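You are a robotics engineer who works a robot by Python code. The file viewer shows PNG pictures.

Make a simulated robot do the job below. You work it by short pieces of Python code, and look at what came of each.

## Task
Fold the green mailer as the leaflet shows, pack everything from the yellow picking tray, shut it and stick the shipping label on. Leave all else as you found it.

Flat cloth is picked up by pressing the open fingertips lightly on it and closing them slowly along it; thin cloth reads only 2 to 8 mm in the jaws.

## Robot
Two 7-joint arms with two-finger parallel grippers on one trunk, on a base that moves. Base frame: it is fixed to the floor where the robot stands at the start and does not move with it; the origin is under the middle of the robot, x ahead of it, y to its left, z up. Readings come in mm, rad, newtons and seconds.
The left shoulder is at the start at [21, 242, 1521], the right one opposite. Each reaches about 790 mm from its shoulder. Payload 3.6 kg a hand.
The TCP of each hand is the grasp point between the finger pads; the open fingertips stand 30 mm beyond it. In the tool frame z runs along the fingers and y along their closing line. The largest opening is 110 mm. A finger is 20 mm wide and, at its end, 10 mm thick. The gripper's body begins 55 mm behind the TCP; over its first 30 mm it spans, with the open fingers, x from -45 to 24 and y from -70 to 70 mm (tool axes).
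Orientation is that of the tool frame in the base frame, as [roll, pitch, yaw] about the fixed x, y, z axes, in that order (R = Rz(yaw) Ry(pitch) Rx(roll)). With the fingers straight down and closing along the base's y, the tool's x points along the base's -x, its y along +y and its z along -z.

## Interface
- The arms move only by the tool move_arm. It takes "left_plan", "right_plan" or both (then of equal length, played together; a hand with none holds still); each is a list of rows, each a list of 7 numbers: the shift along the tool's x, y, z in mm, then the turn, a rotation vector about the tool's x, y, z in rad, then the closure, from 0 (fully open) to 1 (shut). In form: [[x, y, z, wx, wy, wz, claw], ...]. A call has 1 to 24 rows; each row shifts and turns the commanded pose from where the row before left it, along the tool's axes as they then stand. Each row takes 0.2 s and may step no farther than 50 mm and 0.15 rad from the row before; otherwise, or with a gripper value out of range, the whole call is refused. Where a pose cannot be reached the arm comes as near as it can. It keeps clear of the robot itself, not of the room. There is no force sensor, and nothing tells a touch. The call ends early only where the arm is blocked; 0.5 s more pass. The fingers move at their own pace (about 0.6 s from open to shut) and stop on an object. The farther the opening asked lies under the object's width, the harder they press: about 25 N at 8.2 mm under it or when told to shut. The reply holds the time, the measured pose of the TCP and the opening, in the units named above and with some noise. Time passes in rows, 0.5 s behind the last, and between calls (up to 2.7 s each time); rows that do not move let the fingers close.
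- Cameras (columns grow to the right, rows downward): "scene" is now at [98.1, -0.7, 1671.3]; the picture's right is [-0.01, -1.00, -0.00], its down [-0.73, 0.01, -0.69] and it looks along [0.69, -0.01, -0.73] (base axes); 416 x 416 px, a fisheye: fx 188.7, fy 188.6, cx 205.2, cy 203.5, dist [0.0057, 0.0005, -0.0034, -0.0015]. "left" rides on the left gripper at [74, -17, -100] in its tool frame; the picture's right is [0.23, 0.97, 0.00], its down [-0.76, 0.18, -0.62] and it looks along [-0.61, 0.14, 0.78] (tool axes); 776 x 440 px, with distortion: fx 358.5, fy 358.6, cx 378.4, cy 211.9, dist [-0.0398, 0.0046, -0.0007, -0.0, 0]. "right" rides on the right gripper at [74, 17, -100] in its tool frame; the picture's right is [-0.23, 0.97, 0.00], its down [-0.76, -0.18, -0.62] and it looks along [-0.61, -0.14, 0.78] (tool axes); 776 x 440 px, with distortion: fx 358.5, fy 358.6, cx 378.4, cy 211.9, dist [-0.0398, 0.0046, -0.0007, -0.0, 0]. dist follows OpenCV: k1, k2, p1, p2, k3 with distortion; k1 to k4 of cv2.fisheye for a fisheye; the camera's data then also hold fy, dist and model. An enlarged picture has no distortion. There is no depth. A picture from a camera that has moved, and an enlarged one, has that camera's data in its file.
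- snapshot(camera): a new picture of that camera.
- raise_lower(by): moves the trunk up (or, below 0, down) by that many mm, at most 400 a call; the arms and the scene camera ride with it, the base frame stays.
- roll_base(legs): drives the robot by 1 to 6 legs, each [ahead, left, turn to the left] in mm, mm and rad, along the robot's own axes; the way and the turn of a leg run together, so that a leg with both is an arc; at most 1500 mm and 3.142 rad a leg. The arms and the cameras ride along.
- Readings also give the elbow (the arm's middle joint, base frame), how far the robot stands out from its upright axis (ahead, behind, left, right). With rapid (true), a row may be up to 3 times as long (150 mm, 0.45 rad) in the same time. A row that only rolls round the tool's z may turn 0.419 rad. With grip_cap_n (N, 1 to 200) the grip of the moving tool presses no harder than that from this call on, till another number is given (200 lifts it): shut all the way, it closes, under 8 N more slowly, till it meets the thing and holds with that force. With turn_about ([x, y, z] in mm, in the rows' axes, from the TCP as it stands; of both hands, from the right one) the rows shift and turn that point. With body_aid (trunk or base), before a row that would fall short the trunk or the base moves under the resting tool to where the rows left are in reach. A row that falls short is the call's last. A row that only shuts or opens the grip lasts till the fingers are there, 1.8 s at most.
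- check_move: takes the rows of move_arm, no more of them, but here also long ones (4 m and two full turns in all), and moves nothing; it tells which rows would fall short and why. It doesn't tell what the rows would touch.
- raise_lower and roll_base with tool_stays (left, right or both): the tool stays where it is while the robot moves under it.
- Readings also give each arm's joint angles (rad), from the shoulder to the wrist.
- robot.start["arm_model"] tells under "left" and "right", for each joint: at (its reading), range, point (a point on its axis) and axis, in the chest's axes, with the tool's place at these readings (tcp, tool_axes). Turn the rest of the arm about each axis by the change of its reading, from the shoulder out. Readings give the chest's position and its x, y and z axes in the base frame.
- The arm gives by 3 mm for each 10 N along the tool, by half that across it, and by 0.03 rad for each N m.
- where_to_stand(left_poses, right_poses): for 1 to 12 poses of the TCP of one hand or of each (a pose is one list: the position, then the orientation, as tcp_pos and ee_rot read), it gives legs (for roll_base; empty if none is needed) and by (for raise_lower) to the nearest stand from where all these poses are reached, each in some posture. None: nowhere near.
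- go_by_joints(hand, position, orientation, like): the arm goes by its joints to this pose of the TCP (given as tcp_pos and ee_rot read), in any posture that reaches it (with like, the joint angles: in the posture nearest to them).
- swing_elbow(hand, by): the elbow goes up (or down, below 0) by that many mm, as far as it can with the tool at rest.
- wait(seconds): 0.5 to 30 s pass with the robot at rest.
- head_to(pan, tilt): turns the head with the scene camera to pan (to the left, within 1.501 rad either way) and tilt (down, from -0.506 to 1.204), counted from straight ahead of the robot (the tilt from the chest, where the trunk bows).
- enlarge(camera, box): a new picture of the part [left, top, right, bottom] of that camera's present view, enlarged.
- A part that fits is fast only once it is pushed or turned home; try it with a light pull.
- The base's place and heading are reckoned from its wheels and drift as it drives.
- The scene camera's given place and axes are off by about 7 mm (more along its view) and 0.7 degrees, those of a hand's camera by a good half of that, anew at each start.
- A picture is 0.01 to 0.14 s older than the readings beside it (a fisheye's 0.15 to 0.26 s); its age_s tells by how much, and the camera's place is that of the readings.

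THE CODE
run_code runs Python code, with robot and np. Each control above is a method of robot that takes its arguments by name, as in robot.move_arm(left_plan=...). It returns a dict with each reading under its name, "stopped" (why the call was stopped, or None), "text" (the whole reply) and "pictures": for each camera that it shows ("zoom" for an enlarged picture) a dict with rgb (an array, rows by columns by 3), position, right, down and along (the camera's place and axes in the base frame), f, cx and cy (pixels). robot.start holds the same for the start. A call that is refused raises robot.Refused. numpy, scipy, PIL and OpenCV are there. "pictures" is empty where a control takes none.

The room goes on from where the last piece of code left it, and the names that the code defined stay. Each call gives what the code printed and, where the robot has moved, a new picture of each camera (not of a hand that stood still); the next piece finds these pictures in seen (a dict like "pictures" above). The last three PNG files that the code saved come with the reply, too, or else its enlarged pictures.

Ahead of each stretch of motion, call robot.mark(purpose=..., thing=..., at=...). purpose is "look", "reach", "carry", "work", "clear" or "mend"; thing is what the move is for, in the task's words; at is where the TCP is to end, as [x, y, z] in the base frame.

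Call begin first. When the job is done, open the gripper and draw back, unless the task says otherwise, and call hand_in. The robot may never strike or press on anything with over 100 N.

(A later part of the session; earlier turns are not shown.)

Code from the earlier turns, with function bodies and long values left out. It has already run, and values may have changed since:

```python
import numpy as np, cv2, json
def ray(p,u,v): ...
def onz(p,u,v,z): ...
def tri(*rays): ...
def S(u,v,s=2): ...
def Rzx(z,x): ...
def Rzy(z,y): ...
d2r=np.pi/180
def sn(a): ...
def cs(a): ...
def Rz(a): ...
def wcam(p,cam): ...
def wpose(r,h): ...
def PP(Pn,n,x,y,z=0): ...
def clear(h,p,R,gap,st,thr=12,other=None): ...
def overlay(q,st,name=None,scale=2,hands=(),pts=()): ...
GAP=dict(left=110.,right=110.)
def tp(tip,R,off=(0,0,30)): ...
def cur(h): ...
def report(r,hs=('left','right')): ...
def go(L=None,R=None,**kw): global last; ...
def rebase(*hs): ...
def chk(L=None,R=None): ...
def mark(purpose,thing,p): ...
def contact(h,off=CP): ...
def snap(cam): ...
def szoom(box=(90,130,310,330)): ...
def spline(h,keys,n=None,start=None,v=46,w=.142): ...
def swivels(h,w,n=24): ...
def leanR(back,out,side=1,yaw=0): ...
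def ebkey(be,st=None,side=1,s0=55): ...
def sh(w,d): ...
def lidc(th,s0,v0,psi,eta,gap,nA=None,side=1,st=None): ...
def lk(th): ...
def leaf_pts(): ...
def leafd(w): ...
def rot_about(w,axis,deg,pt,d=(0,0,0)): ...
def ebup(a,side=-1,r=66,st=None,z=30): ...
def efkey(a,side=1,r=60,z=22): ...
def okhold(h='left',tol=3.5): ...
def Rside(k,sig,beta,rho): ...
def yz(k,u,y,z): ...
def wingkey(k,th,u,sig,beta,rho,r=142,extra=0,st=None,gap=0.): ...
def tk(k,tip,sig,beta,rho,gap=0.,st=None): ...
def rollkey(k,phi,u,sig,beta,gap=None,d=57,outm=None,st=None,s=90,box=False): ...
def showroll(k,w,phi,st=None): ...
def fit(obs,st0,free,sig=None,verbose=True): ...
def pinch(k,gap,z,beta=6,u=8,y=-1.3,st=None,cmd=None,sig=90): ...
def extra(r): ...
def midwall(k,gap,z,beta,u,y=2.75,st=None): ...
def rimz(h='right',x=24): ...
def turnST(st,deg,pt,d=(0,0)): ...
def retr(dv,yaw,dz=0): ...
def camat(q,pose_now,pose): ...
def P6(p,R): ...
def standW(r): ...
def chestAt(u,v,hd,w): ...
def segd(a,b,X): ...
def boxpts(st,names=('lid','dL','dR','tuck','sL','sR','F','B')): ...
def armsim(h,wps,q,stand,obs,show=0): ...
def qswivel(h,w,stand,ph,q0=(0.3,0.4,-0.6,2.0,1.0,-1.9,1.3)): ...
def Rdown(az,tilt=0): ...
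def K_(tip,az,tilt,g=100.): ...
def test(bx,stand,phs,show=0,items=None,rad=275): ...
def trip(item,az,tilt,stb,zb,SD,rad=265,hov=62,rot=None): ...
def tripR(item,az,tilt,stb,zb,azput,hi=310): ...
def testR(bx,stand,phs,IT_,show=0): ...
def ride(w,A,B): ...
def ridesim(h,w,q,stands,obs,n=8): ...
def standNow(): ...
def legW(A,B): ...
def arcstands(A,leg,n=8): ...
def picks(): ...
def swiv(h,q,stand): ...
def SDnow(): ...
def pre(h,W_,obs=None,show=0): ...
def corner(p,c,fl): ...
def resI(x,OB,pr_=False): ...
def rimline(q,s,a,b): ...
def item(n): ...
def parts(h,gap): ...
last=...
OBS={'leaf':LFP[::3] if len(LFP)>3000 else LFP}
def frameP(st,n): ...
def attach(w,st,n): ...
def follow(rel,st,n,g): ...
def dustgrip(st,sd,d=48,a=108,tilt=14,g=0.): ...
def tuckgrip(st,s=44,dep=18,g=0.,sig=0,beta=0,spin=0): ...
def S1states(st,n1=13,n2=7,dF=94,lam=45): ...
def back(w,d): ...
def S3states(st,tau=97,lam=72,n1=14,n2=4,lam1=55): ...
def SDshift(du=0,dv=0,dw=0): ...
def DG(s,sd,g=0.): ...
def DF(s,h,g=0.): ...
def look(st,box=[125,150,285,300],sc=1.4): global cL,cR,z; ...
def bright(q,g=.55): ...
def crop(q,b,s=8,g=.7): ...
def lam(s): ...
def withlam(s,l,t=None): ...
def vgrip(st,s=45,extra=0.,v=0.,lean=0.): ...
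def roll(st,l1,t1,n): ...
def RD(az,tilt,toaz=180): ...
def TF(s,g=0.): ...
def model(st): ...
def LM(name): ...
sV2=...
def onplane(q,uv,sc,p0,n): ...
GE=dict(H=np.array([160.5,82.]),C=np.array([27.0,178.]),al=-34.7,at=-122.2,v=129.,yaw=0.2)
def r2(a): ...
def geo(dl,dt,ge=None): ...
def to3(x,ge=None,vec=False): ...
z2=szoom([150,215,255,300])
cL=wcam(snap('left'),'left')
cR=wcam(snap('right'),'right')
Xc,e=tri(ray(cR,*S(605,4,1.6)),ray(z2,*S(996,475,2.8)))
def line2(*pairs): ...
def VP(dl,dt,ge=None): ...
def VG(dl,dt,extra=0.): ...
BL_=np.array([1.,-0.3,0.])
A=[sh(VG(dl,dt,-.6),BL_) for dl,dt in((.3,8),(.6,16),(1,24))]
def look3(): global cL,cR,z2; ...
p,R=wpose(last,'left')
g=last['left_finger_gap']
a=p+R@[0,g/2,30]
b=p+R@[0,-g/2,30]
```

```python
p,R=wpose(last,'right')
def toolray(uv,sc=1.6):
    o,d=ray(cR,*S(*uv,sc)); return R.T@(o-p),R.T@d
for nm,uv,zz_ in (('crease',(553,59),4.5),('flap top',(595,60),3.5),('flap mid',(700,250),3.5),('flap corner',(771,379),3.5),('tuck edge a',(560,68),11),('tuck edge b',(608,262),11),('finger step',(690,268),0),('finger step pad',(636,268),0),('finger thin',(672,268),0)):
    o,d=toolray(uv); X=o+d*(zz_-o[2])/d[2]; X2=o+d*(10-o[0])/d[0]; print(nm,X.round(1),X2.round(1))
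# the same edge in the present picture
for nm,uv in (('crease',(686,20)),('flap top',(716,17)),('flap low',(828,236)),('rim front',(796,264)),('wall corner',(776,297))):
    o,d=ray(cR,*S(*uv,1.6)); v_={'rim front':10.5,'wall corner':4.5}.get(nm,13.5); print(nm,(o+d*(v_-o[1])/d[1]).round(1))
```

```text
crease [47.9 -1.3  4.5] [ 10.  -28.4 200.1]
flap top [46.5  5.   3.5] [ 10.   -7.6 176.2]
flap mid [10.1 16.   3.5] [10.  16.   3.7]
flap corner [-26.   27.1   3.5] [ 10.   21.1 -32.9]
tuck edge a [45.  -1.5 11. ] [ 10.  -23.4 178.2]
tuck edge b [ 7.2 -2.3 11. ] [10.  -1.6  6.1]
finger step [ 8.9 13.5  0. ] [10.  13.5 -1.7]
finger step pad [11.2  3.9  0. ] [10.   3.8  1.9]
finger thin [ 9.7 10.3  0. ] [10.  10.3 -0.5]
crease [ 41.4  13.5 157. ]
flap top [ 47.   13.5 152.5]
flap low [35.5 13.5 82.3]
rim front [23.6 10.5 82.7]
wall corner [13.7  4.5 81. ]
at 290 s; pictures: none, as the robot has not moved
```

```python
def Rflat(yaw,pitch,cam):
    "tool level toward yaw, pitched down; closing line upright; cam=+1 camera to the left, -1 to the right, 0 camera up"
    z=np.array([cs(yaw)*cs(pitch),sn(yaw)*cs(pitch),-sn(pitch)]); l=np.array([-sn(yaw),cs(yaw),0])
    return Rzx(z,l*cam if cam else [0,0,1])
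st0=standNow(); print(np.round(st0,1), SDnow()[0].round(), chestAt(*st0)[0].round())
cr=cur('right'); cl=cur('left')
def qstr(q): return [round(float(t),2) for t in q]
for du,wc in((0,385),(0,355),(40,400),(80,474.8)):
    SD=chestAt(st0[0]+du,st0[1],st0[2],wc)
    qr=np.array(last['right_joint angles']); ql=np.array(last['left_joint angles'])
    for t in np.linspace(0,1,6):
        sd=chestAt(st0[0]+du*t,st0[1],st0[2],st0[3]+(wc-st0[3])*t); qr=armsim('right',[cr],qr,sd,{})[0][0]; ql=armsim('left',[cl],ql,sd,{})[0][0]
    print('stand',du,wc,'R',qstr(qr),'L',qstr(ql))
    bs=(*tp([195,68,66],Rflat(94,11,0)),0.); 
    Wb=spline('right',[(*tp([120,-30,95],Rflat(90,8,0)),10.),(*tp([212,0,72],Rflat(92,10,0)),0.),bs],start=cr)
    Q,wr=armsim('right',Wb,qr,SD,{'leaf':OBS['leaf']}); print('  backstop',wr,qstr(Q[-1]))
    for cam in(1,-1):
      for yw in (0,15):
        pk=(*tp([408,-163,76],Rflat(yw,8,cam)),20.); pl=(*tp([72,128,103],Rflat(yw,10,cam)),0.)
        Wp=spline('right',[back(bs,85),back(pk,50),pk],start=bs); Q2,wr=armsim('right',Wp,Q[-1],SD,{'leaf':OBS['leaf']})
        Wq=spline('right',[sh(back(pk,30),(0,0,40)),sh(pl,(0,0,35)),pl],start=pk); Q3,wr3=armsim('right',Wq,Q2[-1],SD,{'leaf':OBS['leaf']})
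        print('  cam',cam,'yaw',yw,len(Wp),{k:v[0] for k,v in wr.items()},qstr(Q2[-1]),'min|q6|',round(min(abs(q[5]) for q in Q2+Q3),2),'| place',{k:v[0] for k,v in wr3.items() if k in('miss','lim','q6')},qstr(Q3[-1]))
```

```text
[-352.8  120.9    0.4  472.3] [-324.  120.  472.] [-324.  121.  472.]
stand 0 385 R [1.35, 1.2, -2.0, 1.9, -2.66, -1.05, 1.5] L [1.63, 0.22, -1.67, 2.18, 1.72, -2.1, 1.09]
  backstop {'miss': (0, 9), 'q6': (87, 7), 'lim': (14, 4), 'reach': (24, 7), 'arm/leaf': (119, 4), 'hand/leaf': (148, 2)} [1.33, 0.48, -1.88, 0.92, -2.69, -1.31, 1.38]
  cam 1 yaw 0 20 {'miss': 0, 'q6': 88, 'lim': 0, 'reach': 33, 'arm/leaf': 113, 'hand/leaf': 144} [0.68, 0.07, 0.04, 1.05, -2.76, 0.2, -2.02] min|q6| 0.01 | place {'miss': -98, 'q6': 166, 'lim': 0} [-0.66, -0.4, -0.44, 2.04, -2.86, 0.02, -2.69]
  cam 1 yaw 15 19 {'miss': 0, 'q6': 88, 'lim': 0, 'reach': 33, 'arm/leaf': 98, 'hand/leaf': 122} [0.87, 0.52, -0.79, 0.93, -2.81, -0.11, -1.0] min|q6| 0.01 | place {'miss': -55, 'q6': 148, 'lim': 0} [-0.54, -0.4, -0.39, 2.14, -2.86, 0.37, -2.67]
  cam -1 yaw 0 23 {'miss': 0, 'q6': 85, 'lim': 19, 'reach': 31, 'arm/leaf': 104, 'hand/leaf': 141} [0.99, 0.55, -1.16, 1.05, -0.68, -0.55, 0.53] min|q6| 0.55 | place {'miss': 0, 'q6': 49, 'lim': 36} [0.45, 0.2, -1.38, 2.01, -0.43, -1.86, 0.3]
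  cam -1 yaw 15 22 {'miss': 0, 'q6': 83, 'lim': 19, 'reach': 28, 'arm/leaf': 90, 'hand/leaf': 122} [1.1, 0.63, -1.38, 0.93, -1.54, -0.34, 1.43] min|q6| 0.26 | place {'miss': 0, 'q6': 63, 'lim': 26} [0.68, 0.41, -1.57, 2.14, -0.3, -1.71, 0.36]
stand 0 355 R [1.43, 1.27, -2.0, 2.0, -2.7, -1.01, 1.56] L [1.73, 0.21, -1.63, 2.21, 1.84, -2.13, 1.14]
  backstop {'miss': (0, 9), 'q6': (99, 7), 'lim': (10, 4), 'reach': (44, 7), 'arm/leaf': (113, 4), 'hand/leaf': (148, 2)} [1.42, 0.56, -1.88, 1.09, -2.74, -1.21, 1.39]
  cam 1 yaw 0 20 {'miss': -4, 'q6': 97, 'lim': 0, 'reach': 53, 'arm/leaf': 109, 'hand/leaf': 144} [0.69, -0.06, 0.26, 1.21, -2.76, 0.4, -2.35] min|q6| 0.05 | place {'miss': -115, 'q6': 156, 'lim': 0} [-0.75, -0.4, -0.53, 2.14, -2.86, 0.08, -2.77]
  cam 1 yaw 15 19 {'miss': 0, 'q6': 98, 'lim': 0, 'reach': 53, 'arm/leaf': 94, 'hand/leaf': 122} [0.87, 0.59, -0.75, 1.11, -2.8, 0.03, -1.07] min|q6| 0.02 | place {'miss': -74, 'q6': 137, 'lim': 0} [-0.6, -0.4, -0.45, 2.25, -2.86, 0.47, -2.75]
  cam -1 yaw 0 23 {'miss': 0, 'q6': 96, 'lim': 14, 'reach': 51, 'arm/leaf': 94, 'hand/leaf': 141} [1.05, 0.64, -1.21, 1.21, -0.47, -0.63, 0.42] min|q6| 0.63 | place {'miss': 0, 'q6': 32, 'lim': 27} [0.55, 0.19, -1.43, 2.1, -0.3, -2.02, 0.32]
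  cam -1 yaw 15 22 {'miss': 0, 'q6': 94, 'lim': 14, 'reach': 49, 'arm/leaf': 81, 'hand/leaf': 122} [1.12, 0.71, -1.31, 1.11, -1.22, -0.28, 1.05] min|q6| 0.28 | place {'miss': 0, 'q6': 45, 'lim': 17} [0.82, 0.4, -1.64, 2.23, -0.15, -1.89, 0.42]
stand 40 400 R [1.27, 1.24, -2.03, 1.97, -2.67, -1.03, 1.4] L [1.61, 0.17, -1.74, 2.26, 1.73, -2.14, 1.26]
  backstop {'miss': (0, 9), 'q6': (102, 7), 'lim': (12, 4), 'reach': (48, 7), 'arm/leaf': (112, 4), 'hand/leaf': (148, 2)} [1.3, 0.57, -1.9, 1.11, -2.73, -1.17, 1.26]
  cam 1 yaw 0 20 {'miss': 0, 'q6': 102, 'lim': 0, 'reach': 57, 'arm/leaf': 105, 'hand/leaf': 144} [0.53, 0.06, 0.06, 1.22, -2.79, 0.23, -2.0] min|q6| 0.02 | place {'miss': -70, 'q6': 169, 'lim': 0} [-0.72, -0.4, -0.52, 2.03, -2.37, -0.15, -3.0]
  cam 1 yaw 15 19 {'miss': 0, 'q6': 102, 'lim': 0, 'reach': 57, 'arm/leaf': 91, 'hand/leaf': 122} [0.69, 0.55, -0.64, 1.12, -2.82, -0.04, -1.11] min|q6| 0.03 | place {'miss': -32, 'q6': 164, 'lim': 0} [-0.64, -0.4, -0.45, 2.15, -2.86, 0.23, -2.6]
  cam -1 yaw 0 23 {'miss': 0, 'q6': 98, 'lim': 15, 'reach': 53, 'arm/leaf': 96, 'hand/leaf': 141} [0.91, 0.64, -1.2, 1.22, -0.64, -0.67, 0.58] min|q6| 0.67 | place {'miss': 0, 'q6': 46, 'lim': 32} [0.36, 0.21, -1.44, 2.01, -0.51, -1.89, 0.35]
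  cam -1 yaw 15 22 {'miss': 0, 'q6': 95, 'lim': 15, 'reach': 50, 'arm/leaf': 83, 'hand/leaf': 122} [1.03, 0.72, -1.4, 1.12, -1.28, -0.43, 1.21] min|q6| 0.4 | place {'miss': 0, 'q6': 61, 'lim': 23} [0.56, 0.41, -1.6, 2.15, -0.42, -1.73, 0.36]
stand 80 474.8 R [1.03, 1.1, -2.04, 1.77, -2.58, -1.12, 1.22] L [1.37, 0.14, -1.89, 2.22, 1.47, -2.13, 1.29]
  backstop {'miss': (0, 9), 'q6': (89, 7), 'lim': (21, 4), 'reach': (22, 7), 'arm/leaf': (121, 4), 'hand/leaf': (148, 2)} [1.09, 0.45, -1.92, 0.88, -2.64, -1.29, 1.16]
  cam 1 yaw 0 20 {'miss': 0, 'q6': 92, 'lim': 0, 'reach': 32, 'arm/leaf': 110, 'hand/leaf': 144} [0.45, 0.14, -0.09, 1.0, -2.81, -0.08, -1.68] min|q6| 0.0 | place {'miss': -22, 'q6': 189, 'lim': 0} [-0.59, -0.34, -0.55, 1.78, -2.12, -0.51, -2.83]
  cam 1 yaw 15 19 {'miss': 0, 'q6': 92, 'lim': 0, 'reach': 32, 'arm/leaf': 96, 'hand/leaf': 122} [0.58, 0.45, -0.61, 0.88, -2.85, -0.3, -1.06] min|q6| 0.02 | place {'miss': 0, 'q6': 208, 'lim': 0} [-0.62, -0.27, -0.44, 1.91, -2.8, -0.08, -2.36]
  cam -1 yaw 0 23 {'miss': 0, 'q6': 79, 'lim': 24, 'reach': 22, 'arm/leaf': 115, 'hand/leaf': 141} [0.75, 0.53, -1.19, 1.0, -1.01, -0.67, 0.91] min|q6| 0.67 | place {'miss': 0, 'q6': 72, 'lim': 51} [0.12, 0.2, -1.35, 1.78, -0.81, -1.65, 0.43]
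  cam -1 yaw 15 22 {'miss': 0, 'q6': 75, 'lim': 24, 'reach': 19, 'arm/leaf': 99, 'hand/leaf': 122} [0.89, 0.6, -1.47, 0.88, -1.52, -0.6, 1.57] min|q6| 0.53 | place {'miss': 0, 'q6': 89, 'lim': 43} [0.27, 0.4, -1.49, 1.91, -0.76, -1.47, 0.4]
at 290 s; pictures: none, as the robot has not moved
```

```python
mark('mend',"the green mailer (hold it from behind)",[195,70,66])
pl0=wpose(last,'left'); pr0=wpose(last,'right')
last=robot.raise_lower(by=-88,tool_stays='both'); rebase('left','right'); report(last); print(extra(last)); print(wpose(last,'left')[0]-pl0[0],wpose(last,'right')[0]-pr0[0],np.round(standNow(),1))
snap('scene')
z2=szoom([140,200,270,310]); overlay(bright(z2,.6),None,'a.png',2.8)
cL=wcam(snap('left'),'left'); cR=wcam(snap('right'),'right'); overlay(bright(cR,.55),None,'b.png',1.6); overlay(bright(cL,.6),None,'c.png',1.6)
```

```text
t 292.3 stopped: None | []
 left: tcp [ 25.5 127.3 166.1] err [0. 0. 0.] rot [0. 0. 0.] gap 51.3 q [1.648, 0.211, -1.677, 2.194, 1.728, -2.098, 1.115] elbow [ 26. 401. 355.]
 right: tcp [  2.4 -50.  137. ] err [0. 0. 0.] rot [0. 0. 0.] gap 25.9 q [1.326, 1.21, -1.969, 1.927, -2.679, -1.031, 1.497] elbow [-155. -403.  319.]
['time_s: 292.3']
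[0.1 0.5 0. ] [ 0.5 -0.2  0.2] [-352.8  120.9    0.4  385.8]
at 292 s; pictures: scene, a.png, b.png, c.png
```

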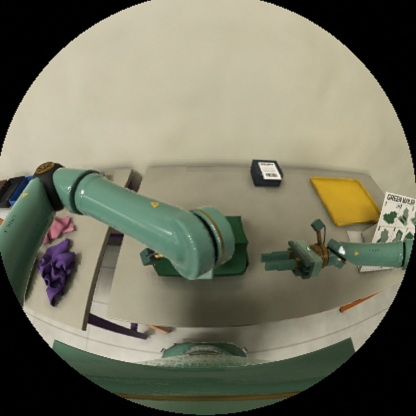

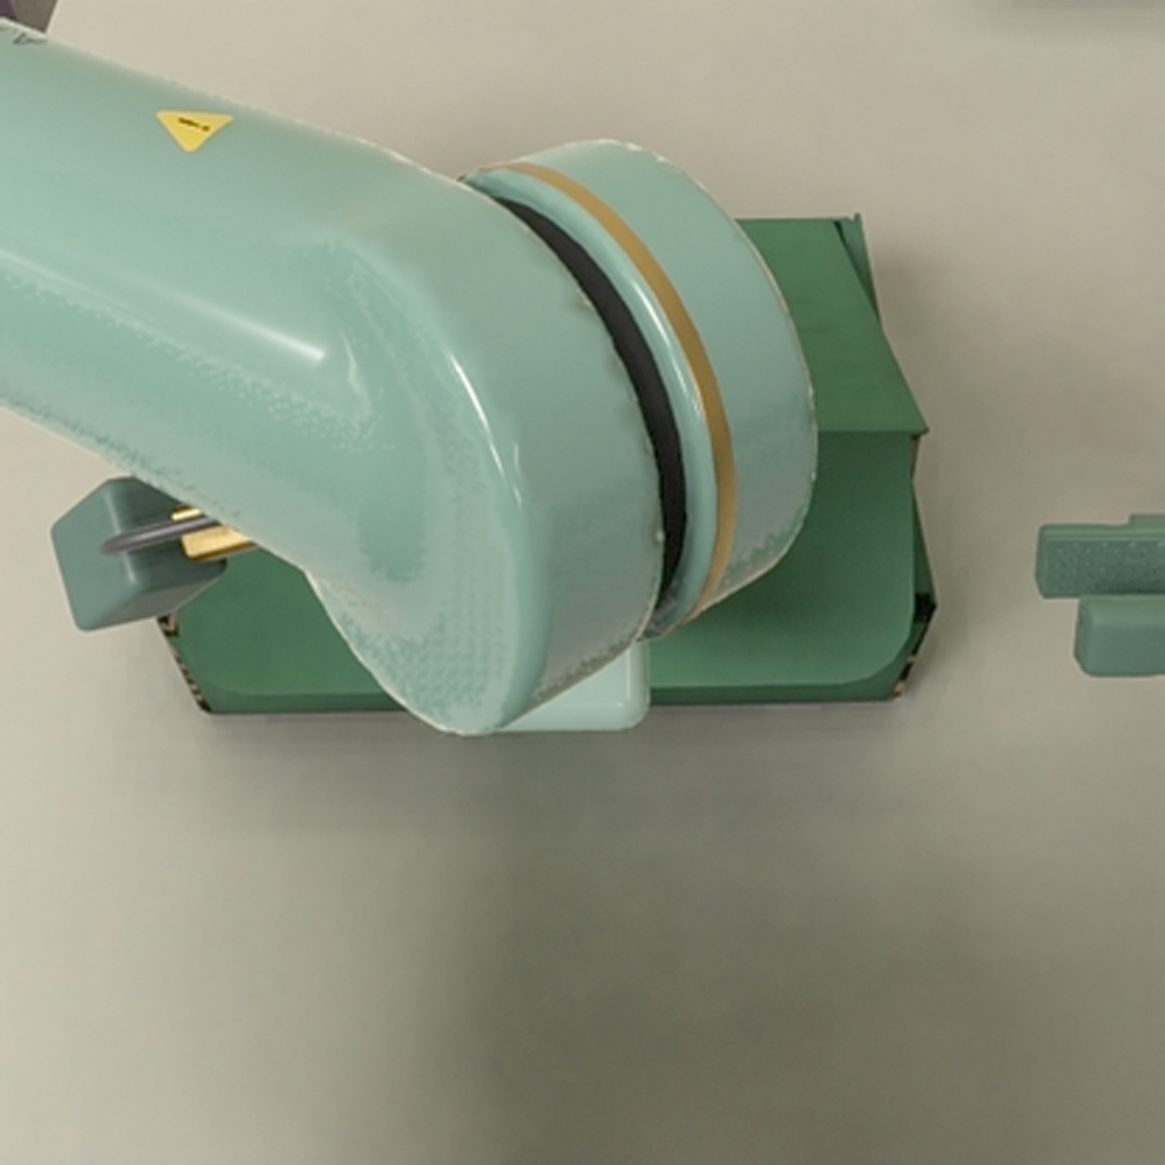

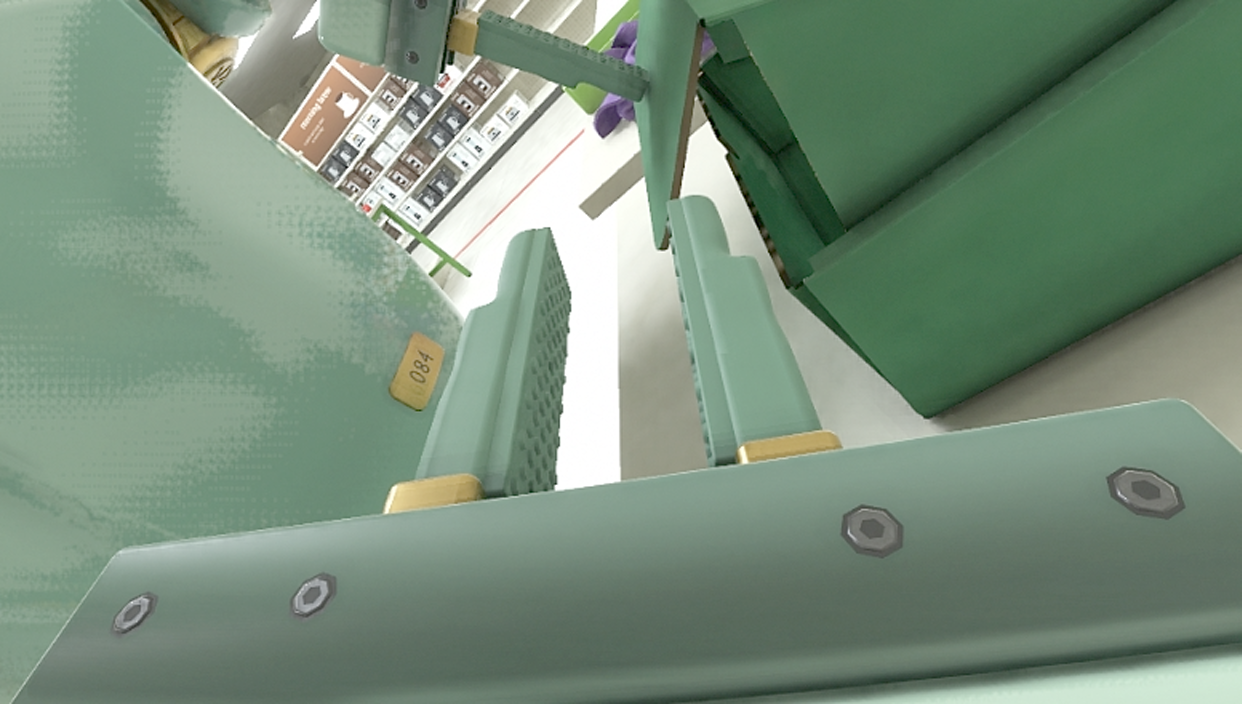

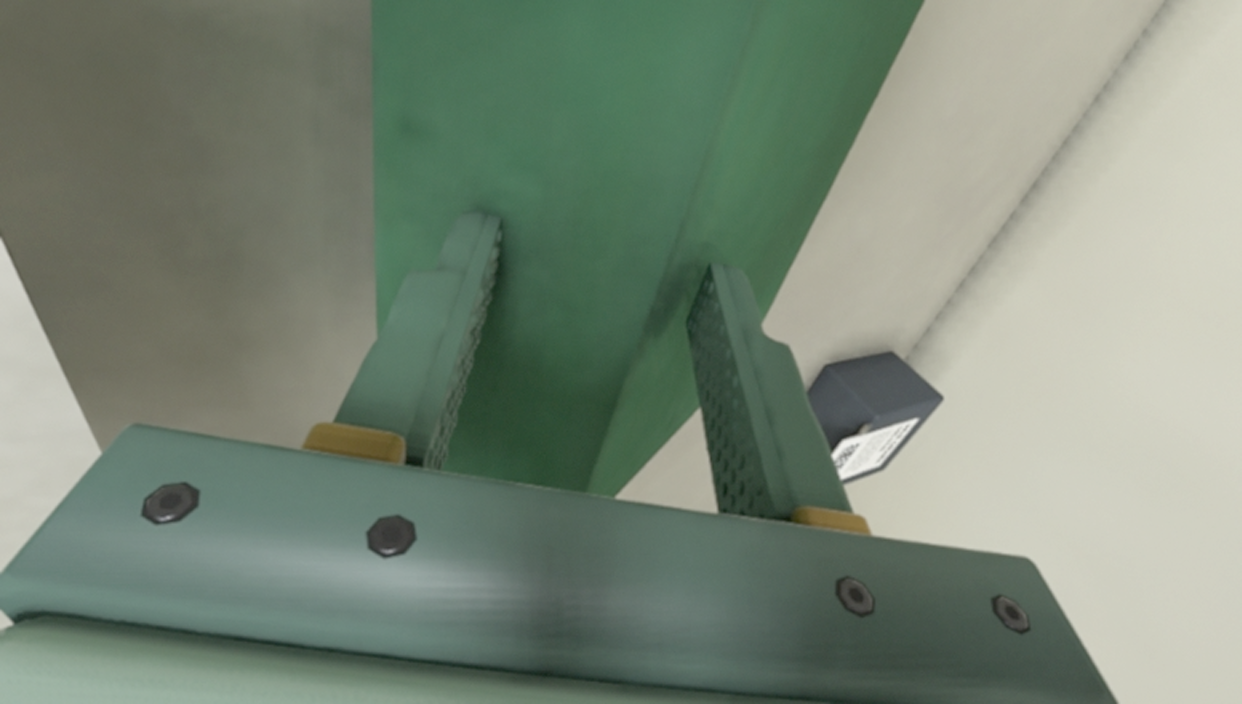

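```python
print('crease',line2((cR,(702,22),1.6),(z2,(850,433),2.8),(cL,(672,260),1.6)))
print('tip',line2((cR,(660,246),1.6),(z2,(750,685),2.8),(cL,(373,200),1.6)))
print('front',onz(z2,*S(925,619,2.8),81),onz(cR,*S(786,288,1.6),81))
print('base front',onz(z2,*S(210,713,2.8),0),onz(z2,*S(897,699,2.8),0),onz(cR,*S(927,417,1.6),0))
print('hinge',onz(z2,*S(800,219,2.8),84),onz(cL,*S(858,130,1.6),84),'side wall end',onz(z2,*S(857,214,2.8),84))
SB=dict(sV2,u=109.,v=128.2,yaw=0.5,B=95.,F=85.,dLid=0.); SB=withlam(SB,62,73)
Pn=model(SB); print('model hinge',PP(Pn,'lid',0,0).round(1),'crease',PP(Pn,'tuck',0,0).round(1),'base',PP(Pn,'base',-84.2,0).round(1),PP(Pn,'base',84.2,0).round(1),'front',PP(Pn,'F',79.5,0).round(1))
bs=(*tp([203,70,66],Rflat(94,11,0)),0.)
Wb=spline('right',[(*tp([120,-32,100],Rflat(90,7,0)),10.),(*tp([214,-14,76],Rflat(92,10,0)),0.),(*tp([214,40,68],Rflat(94,11,0)),0.),bs]); pre('right',Wb,{'leaf':OBS['leaf']},3)
for w in Wb: print(w[0].round(),clear('right',*w,SB,thr=22,other=('left',*cur('left'))))
chk(R=Wb)
```

```text
crease (array([ 43.7, 155.9]), array([ 0.2, -0.6,  0.5]))
tip (array([-11.1, 103.4]), array([ 0.1,  0.4, -0.5]))
front [19.7  6.7 81. ] [17.8  5.4 81. ]
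base front [ 23.  253.8   0. ] [26.1  1.6  0. ] [24.8  2.3 -0. ]
hinge [186.1  28.7  84. ] [180.7 150.1  84. ] side wall end [188.6   5.3  84. ]
model hinge [186.1 128.9  82.2] crease [ 45.8 127.6 156.8] base [ 24.8 127.5   1.5] [193.2 128.9   1.5] front [ 17.9 127.4  80.7]
0 [ 22. -56. 131.] [1.33, 1.18, -1.95, 1.84, -2.69, -1.07, 1.45] el [-145. -395.  318.] {'lim': 17}
3 [ 95. -62. 110.] [1.33, 1.01, -1.87, 1.54, -2.73, -1.17, 1.3] el [-103. -367.  303.] {'lim': 14}
6 [206. -50.  85.] [1.32, 0.62, -1.83, 0.87, -2.64, -1.51, 1.45] el [ -30. -276.  272.] {'lim': 22, 'reach': 34}
9 [205.  41.  72.] [1.33, 0.46, -1.85, 0.88, -2.71, -1.33, 1.4] el [ -10. -231.  264.] {'lim': 16, 'reach': 35}
10 rows {'lim': (13, 4), 'reach': (24, 7)} swivel 106 [ 1.3  0.5 -1.9  0.9 -2.7 -1.3  1.4]
[ 22. -56. 131.] 
[ 44. -59. 124.] 
[ 69. -61. 117.] 
[ 95. -62. 110.] 
[124. -62. 103.] 
[166. -58.  94.] 
[206. -50.  85.] 
[215. -34.  79.] tip-/sR:13 tip-/rR:16 tip-/B:19 tip-/eBR:20 tip+/sR:22 tip-/iR:22
[216.   6.  74.] fin-/sR:6 fin-/rR:10 fin-/B:11 fin-/eBR:11 tip-/sR:12 fin-/iR:13 fin-/lid:14 fin-/dR:15 tip-/B:15 tip-/rR:16 tip-/eBR:17 tip-/lid:17 tip-/iR:19 tip-/dR:19
[205.  41.  72.] fin-/sR:-3 fin-/B:0 fin-/rR:1 fin-/lid:2 fin-/eBR:3 fin-/iR:4 tip-/B:4 fin-/dR:5 tip-/lid:8 fin+/sR:13 tip+/B:14 fin+/B:16 fin+/rR:17 tip+/lid:17 fin+/lid:18 body/sR:18 body/rR:19 fin+/eBR:19 body/B:20 fin+/iR:20 fin+/dR:21 body/eBR:21
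10 rows: every row is in reach
at 292 s; pictures: scene
```

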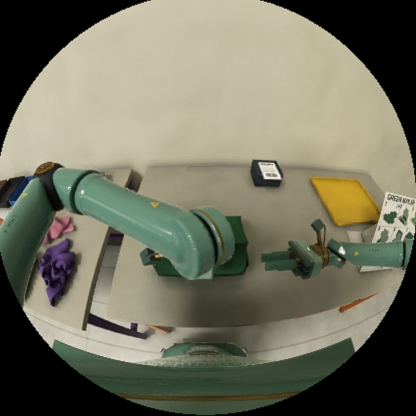

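```python
bs=(*tp([201,72,66],Rflat(94,11,0)),0.)
Wb=spline('right',[(*tp([120,-34,100],Rflat(90,7,0)),10.),(*tp([215,-16,76],Rflat(92,10,0)),0.),(*tp([214,42,68],Rflat(94,11,0)),0.),bs])
mark('mend',"the green mailer (hold it from behind)",bs[0])
r=go(R=Wb); print(contact('right',(0,0,30)))
def look3(box=[140,190,290,310]):
    global z2,cL,cR
    z2=szoom(box); overlay(bright(z2,.6),None,'a.png',2.8)
    cL=wcam(snap('left'),'left'); cR=wcam(snap('right'),'right'); overlay(bright(cR,.55),None,'b.png',1.6); overlay(bright(cL,.6),None,'c.png',1.6)
look3()
```

```text
t 294.8 stopped: None | []
 left: tcp [ 25.4 127.4 165.6] err [-0.   0.1 -0.5] rot [-2. -0. -1.] gap 51.4 q [1.641, 0.211, -1.679, 2.192, 1.723, -2.096, 1.114] elbow [ 29. 402. 356.]
 right: tcp [203.3  42.7  70.1] err [ 0.3  0.1 -1.6] rot [-6.  3.  4.] gap 0.0 q [1.398, 0.431, -2.044, 0.885, -2.519, -1.333, 1.318] elbow [  -2. -226.  280.]
[201.1  72.1  64.2]
at 295 s; pictures: scene, right, a.png, b.png, c.png
```

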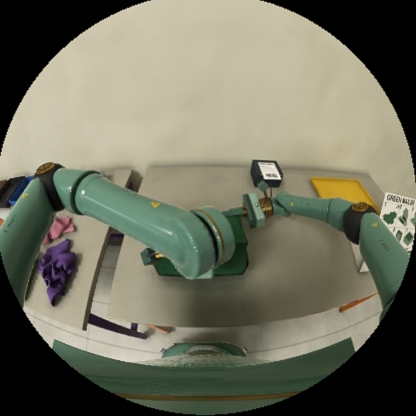

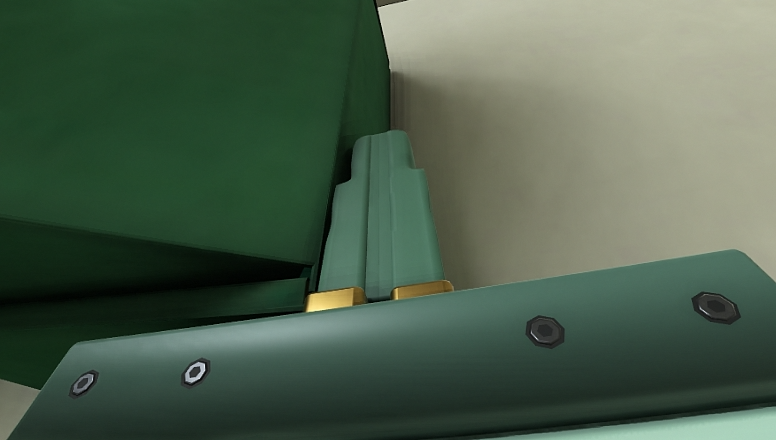

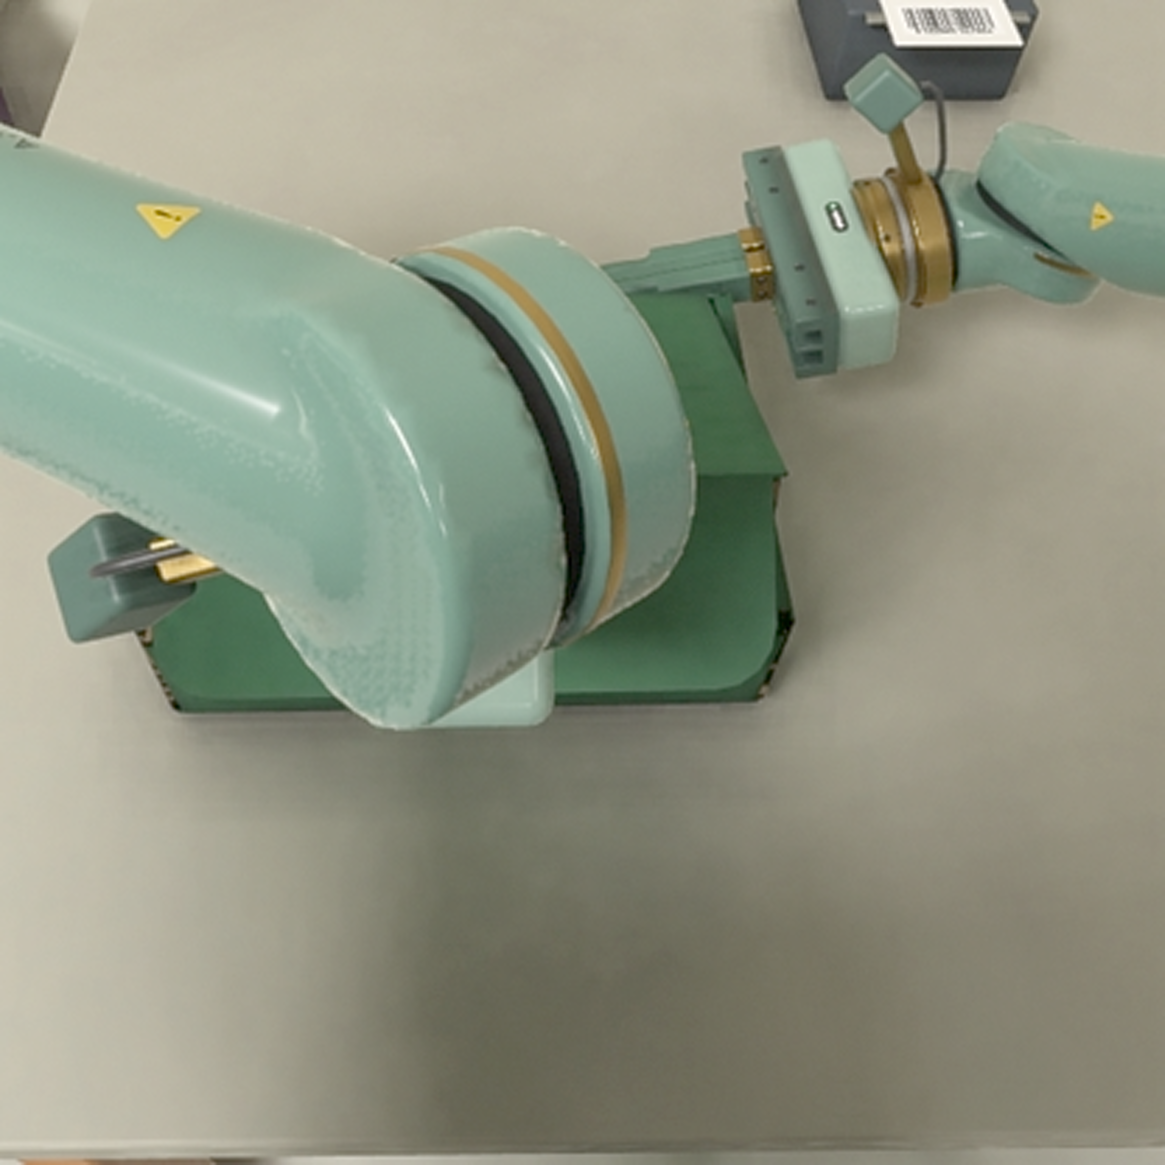

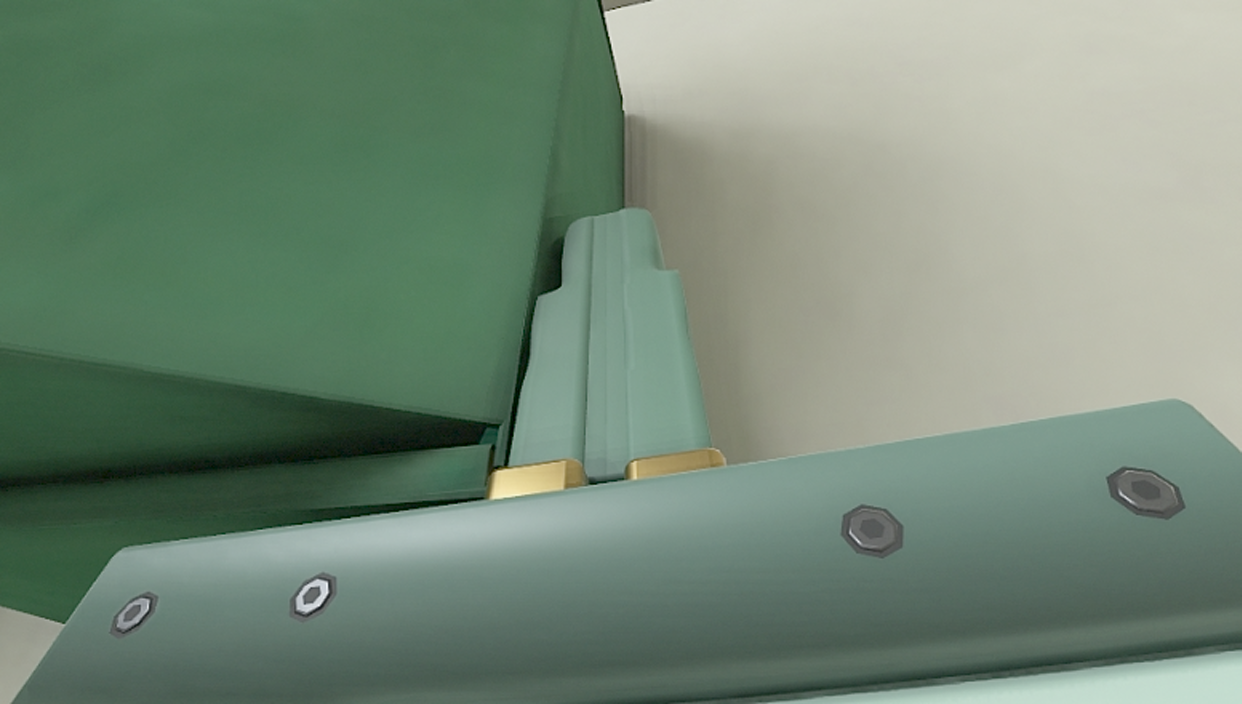

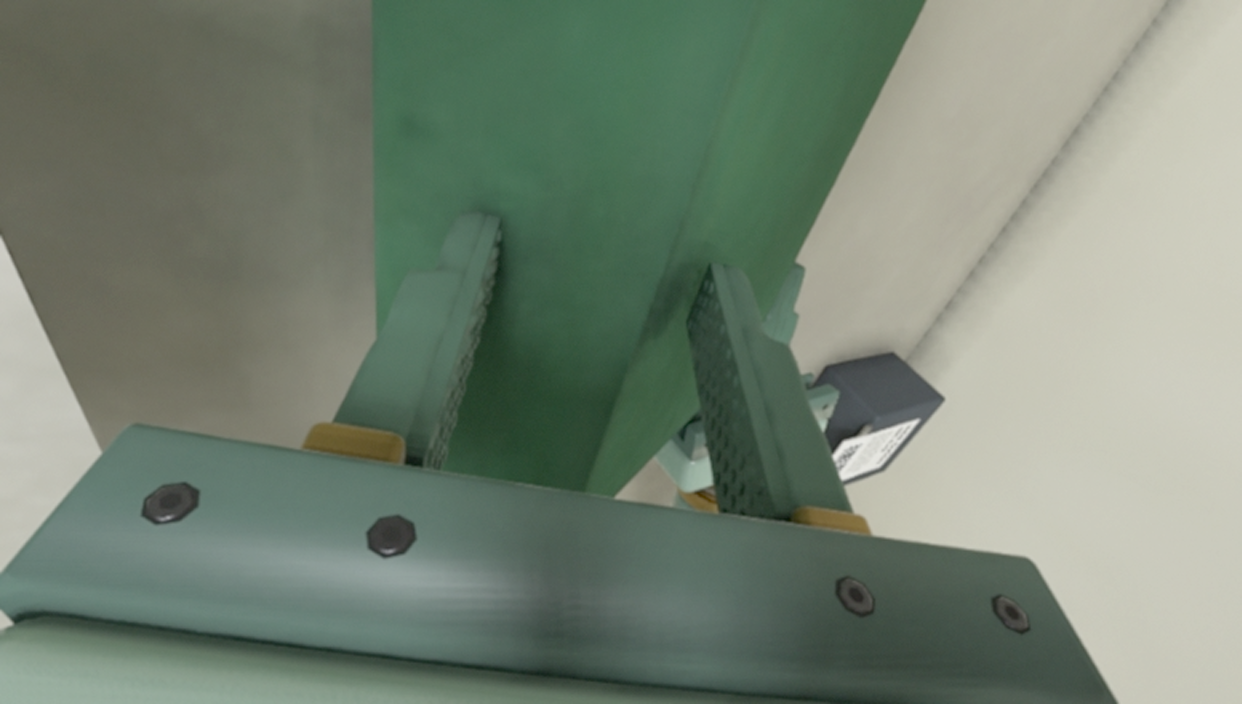

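```python
GE.update(v=127.3,yaw=0.6); GAP['left']=51.7
def VH(H,l,t,sb=39.6,g=51.5,clr=1.,Ll=158.3):
    "hand for lid angle l, tuck angle t: front fingertip on the tuck, rear one clr over the lid"
    H=np.array(H,float); e=lambda a: np.array([cs(a),sn(a)]); al=l-90; C=H-Ll*e(al); et=e(al-(180-t)); b=C+sb*et
    n=e(al+90); P0=C+n*clr; d=P0-b; k=d@e(al); s=-k+np.sqrt(k*k-d@d+g*g); a=P0+s*e(al); y=(a-b)/g
    R=Rzy(to3([y[1],-y[0]],vec=True),to3(y,vec=True)); return (*tp(to3((a+b)/2),R),51.7),dict(C=C.round(1),a=a.round(1),b=b.round(1),tip=(C+75.9*et).round(1),chord=round(np.degrees(np.arctan2(y[1],y[0])),1))
print(VH((184,82.5),62.4,71.4,clr=4),cur('left')[0])
A=[]
for l,t,cl_ in((61.2,80,4),(59.8,90,3.5),(59,99,2.5),(59,106,1.5)):
    w,inf=VH((187,82.5),l,t,clr=cl_); A.append(w); print(w[0].round(1),inf)
mark('work',"the lid's tuck flap",A[-1][0])
r=go(L=A); look3()
```

```text
((array([ 25. , 126.7, 166.7]), array([[-0. ,  0.9,  0.4],
       [ 1. ,  0. ,  0. ],
       [-0. ,  0.4, -0.9]]), 51.7), {'C': array([ 43.7, 155.8]), 'a': array([ 61.4, 151.1]), 'b': array([ 15.1, 128.4]), 'tip': array([-11.1, 103.3]), 'chord': np.float64(26.1)}) [ 25.5 127.3 166.1]
[ 32.3 126.8 166.4] {'C': array([ 48.3, 158.8]), 'a': array([ 69. , 151.9]), 'b': array([ 23.5, 127.9]), 'tip': array([ 0.7, 99.6]), 'chord': np.float64(27.8)}
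[ 39.9 126.8 166.3] {'C': array([ 50.2, 162.1]), 'a': array([ 76.3, 151. ]), 'b': array([ 30.3, 127.9]), 'tip': array([12. , 96.5]), 'chord': np.float64(26.6)}
[ 48.5 126.9 165. ] {'C': array([ 51.3, 164. ]), 'a': array([ 83.9, 147.4]), 'b': array([ 36.5, 127.3]), 'tip': array([22.9, 93.7]), 'chord': np.float64(22.9)}
[ 55.5 127.  162.6] {'C': array([ 51.3, 164. ]), 'a': array([ 89.7, 142.7]), 'b': array([ 41.1, 125.8]), 'tip': array([31.7, 90.7]), 'chord': np.float64(19.2)}
t 296.0 stopped: None | []
 left: tcp [ 53.5 127.1 162.7] err [-2.   0.1  0.1] rot [ 9.  9. -7.] gap 52.0 q [1.599, 0.243, -1.597, 2.032, 1.799, -2.023, 0.873] elbow [ 23. 413. 344.]
 right: tcp [204.7  42.   70.3] err [ 1.6 -0.6 -1.4] rot [-6.  3.  1.] gap 0.0 q [1.398, 0.433, -2.044, 0.885, -2.519, -1.332, 1.319] elbow [  -2. -222.  277.]
at 296 s; pictures: scene, left, a.png, b.png, c.png
```

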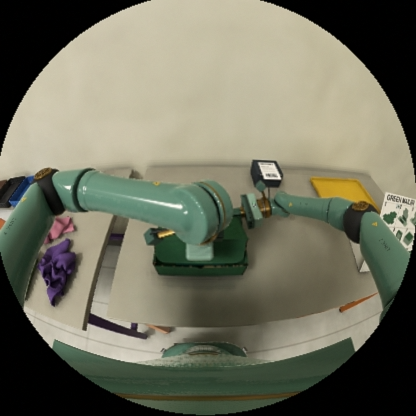

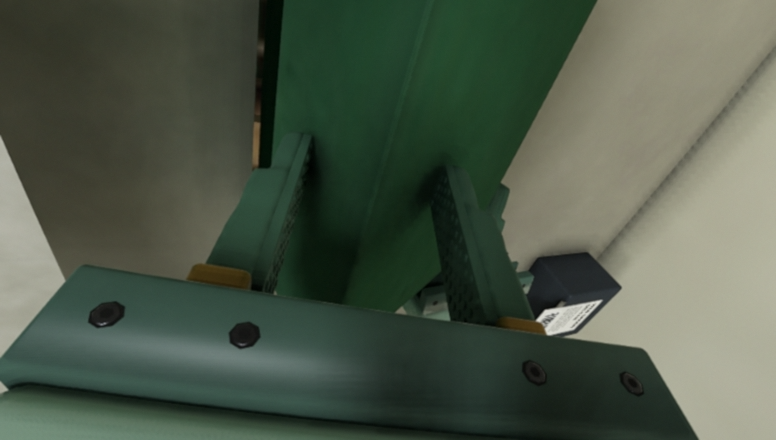

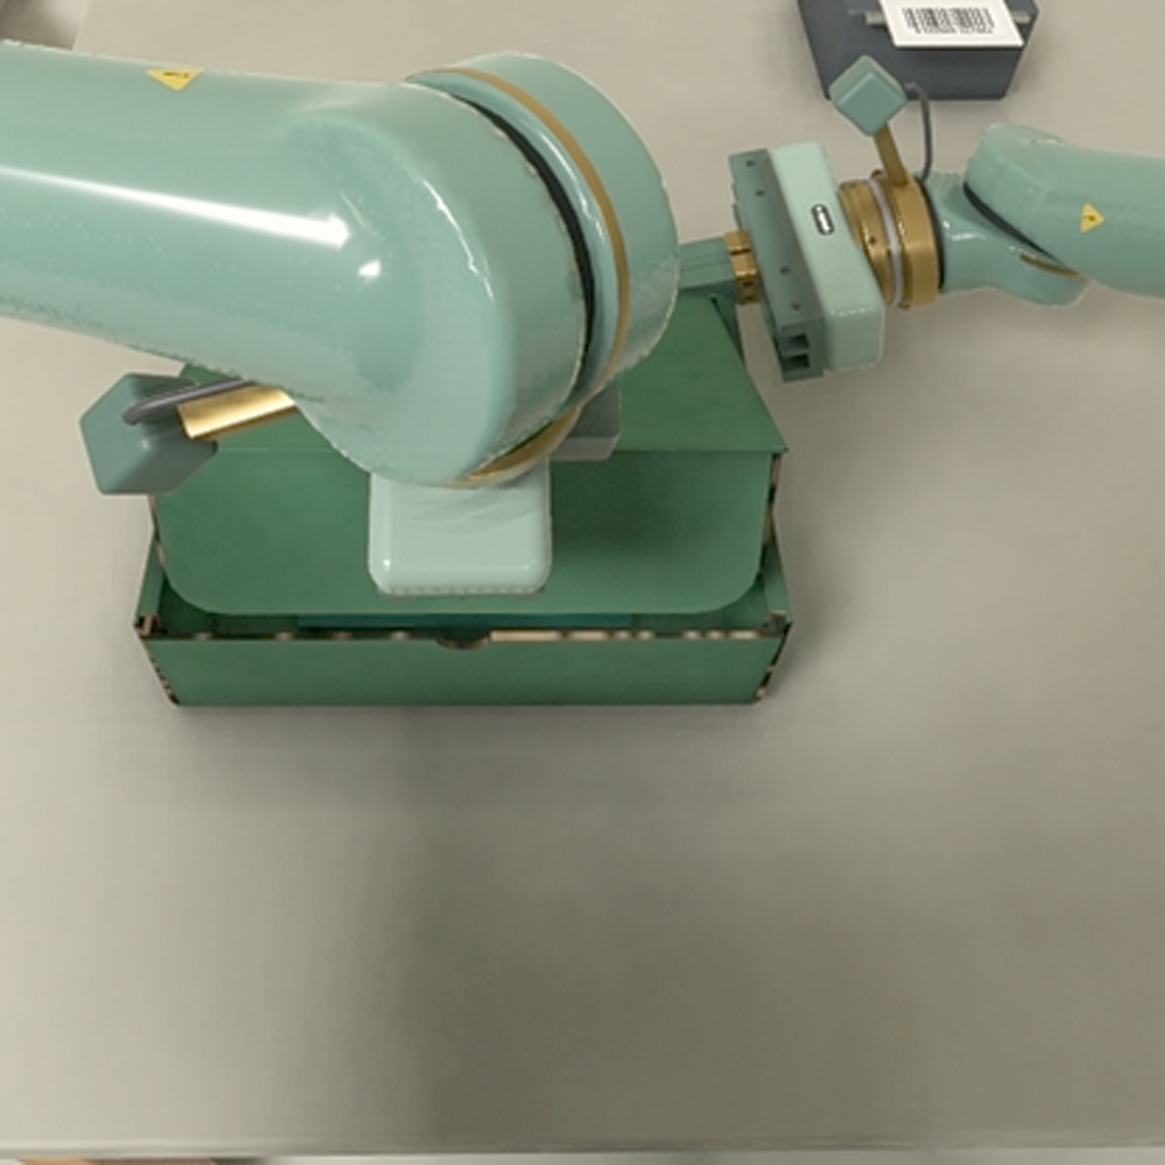

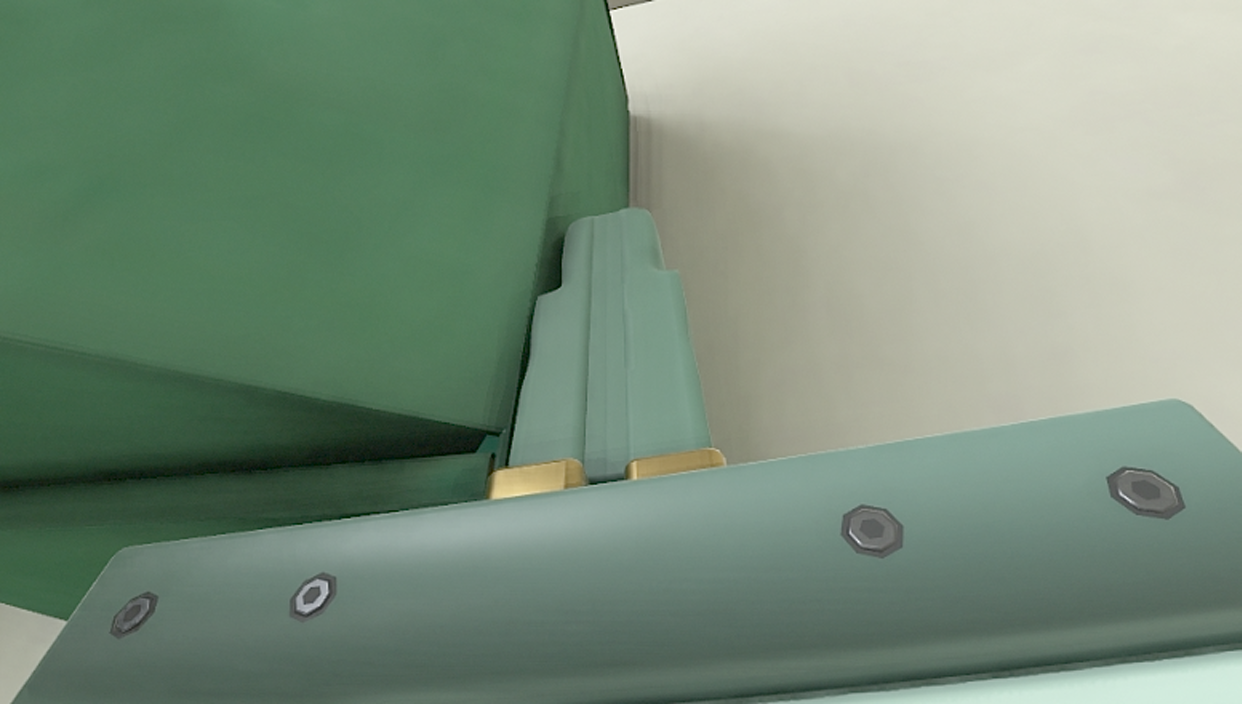

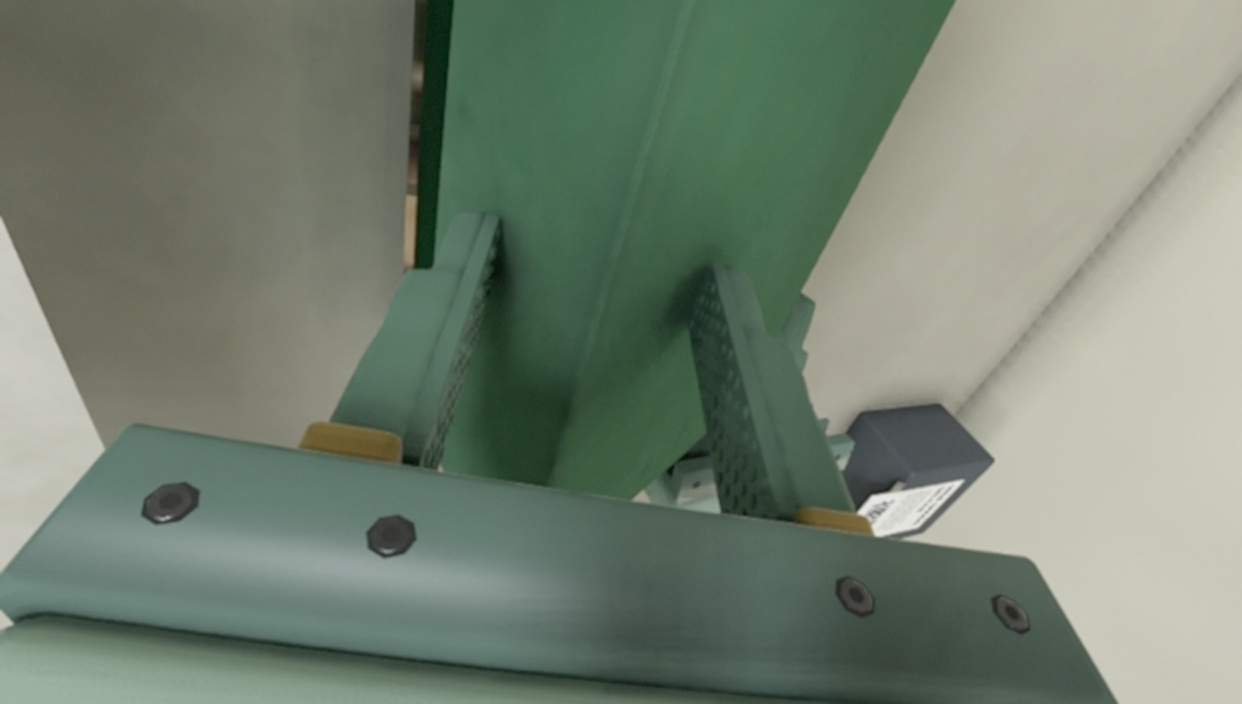

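```python
print('crease',line2((z2,(700,451),2.8),(cL,(640,190),1.6)))
print('tip',line2((z2,(600,613),2.8),(cL,(444,130),1.6)))
p,R=wpose(last,'left'); g=last['left_finger_gap']; a=p+R@[0,g/2,30]; b=p+R@[0,-g/2,30]; print(a,b)
for w_ in(86,90,94): print('tip at',w_,onz(z2,*S(600,613,2.8),w_).round(1),onz(z2,*S(250,612,2.8),w_).round(1),onz(cL,*S(444,130,1.6),w_).round(1))
print('front inner top',onz(z2,*S(560,631,2.8),81).round(1),onz(z2,*S(200,632,2.8),81).round(1),onz(cL,*S(421,130,1.6),81).round(1))
print('hinge',onz(cL,*S(880,140,1.6),84).round(1),onz(cR,*S(545,200,1.6),83).round(1))
for l in(61,64,67,70): print(l,VH((187,82.5),l,106,clr=1.)[1])
```

```text
crease (array([ 69. , 131.1]), array([0., 0.]))
tip (array([28.8, 80.3]), array([-0., -0.]))
[ 87.7 127.4 142.6] [ 38.5 127.4 125.9]
tip at 86 [26.6 77.7 86. ] [ 28. 212.  86.] [ 28.  139.2  86. ]
tip at 90 [24.7 78.1 90. ] [ 26.1 211.2  90. ] [ 27.4 140.7  90. ]
tip at 94 [22.8 78.5 94. ] [ 24.2 210.4  94. ] [ 26.9 142.3  94. ]
front inner top [21.8 93.1 81. ] [ 22.5 231.1  81. ] [ 22.3 136.6  81. ]
hinge [185.3 154.5  84. ] [189.6  69.8  83. ]
61 {'C': array([ 48.5, 159.2]), 'a': array([ 87.9, 138.6]), 'b': array([ 39.6, 120.7]), 'tip': array([31.5, 85.3]), 'chord': np.float64(20.3)}
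64 {'C': array([ 44.7, 151.9]), 'a': array([ 85.1, 133.3]), 'b': array([ 37.8, 112.9]), 'tip': array([31.5, 77.1]), 'chord': np.float64(23.3)}
67 {'C': array([ 41.3, 144.4]), 'a': array([ 82.6, 127.9]), 'b': array([ 36.5, 105. ]), 'tip': array([32., 69.]), 'chord': np.float64(26.3)}
70 {'C': array([ 38.2, 136.6]), 'a': array([ 80.4, 122.4]), 'b': array([35.5, 97.1]), 'tip': array([33. , 60.9]), 'chord': np.float64(29.3)}
at 296 s; pictures: none, as the robot has not moved
```

```python
A=[sh(VH((187,82.5),l,106,clr=1.)[0],(1.,0,0)) for l in(61.5,64,67,70)]
mark('work',"the lid of the green mailer",A[-1][0])
r=go(L=A); look3()
```

```text
t 297.2 stopped: None | []
 left: tcp [ 42.8 127.5 138. ] err [-1.4  0.6  2.1] rot [ 4. -3. -6.] gap 51.8 q [1.548, 0.216, -1.712, 2.135, 1.569, -2.094, 1.058] elbow [ 25. 405. 325.]
 right: tcp [204.6  42.1  70.4] err [ 1.6 -0.5 -1.3] rot [-5.  3.  4.] gap 0.0 q [1.4, 0.435, -2.044, 0.888, -2.519, -1.33, 1.319] elbow [  -3. -225.  279.]
at 297 s; pictures: scene, left, a.png, b.png, c.png
```

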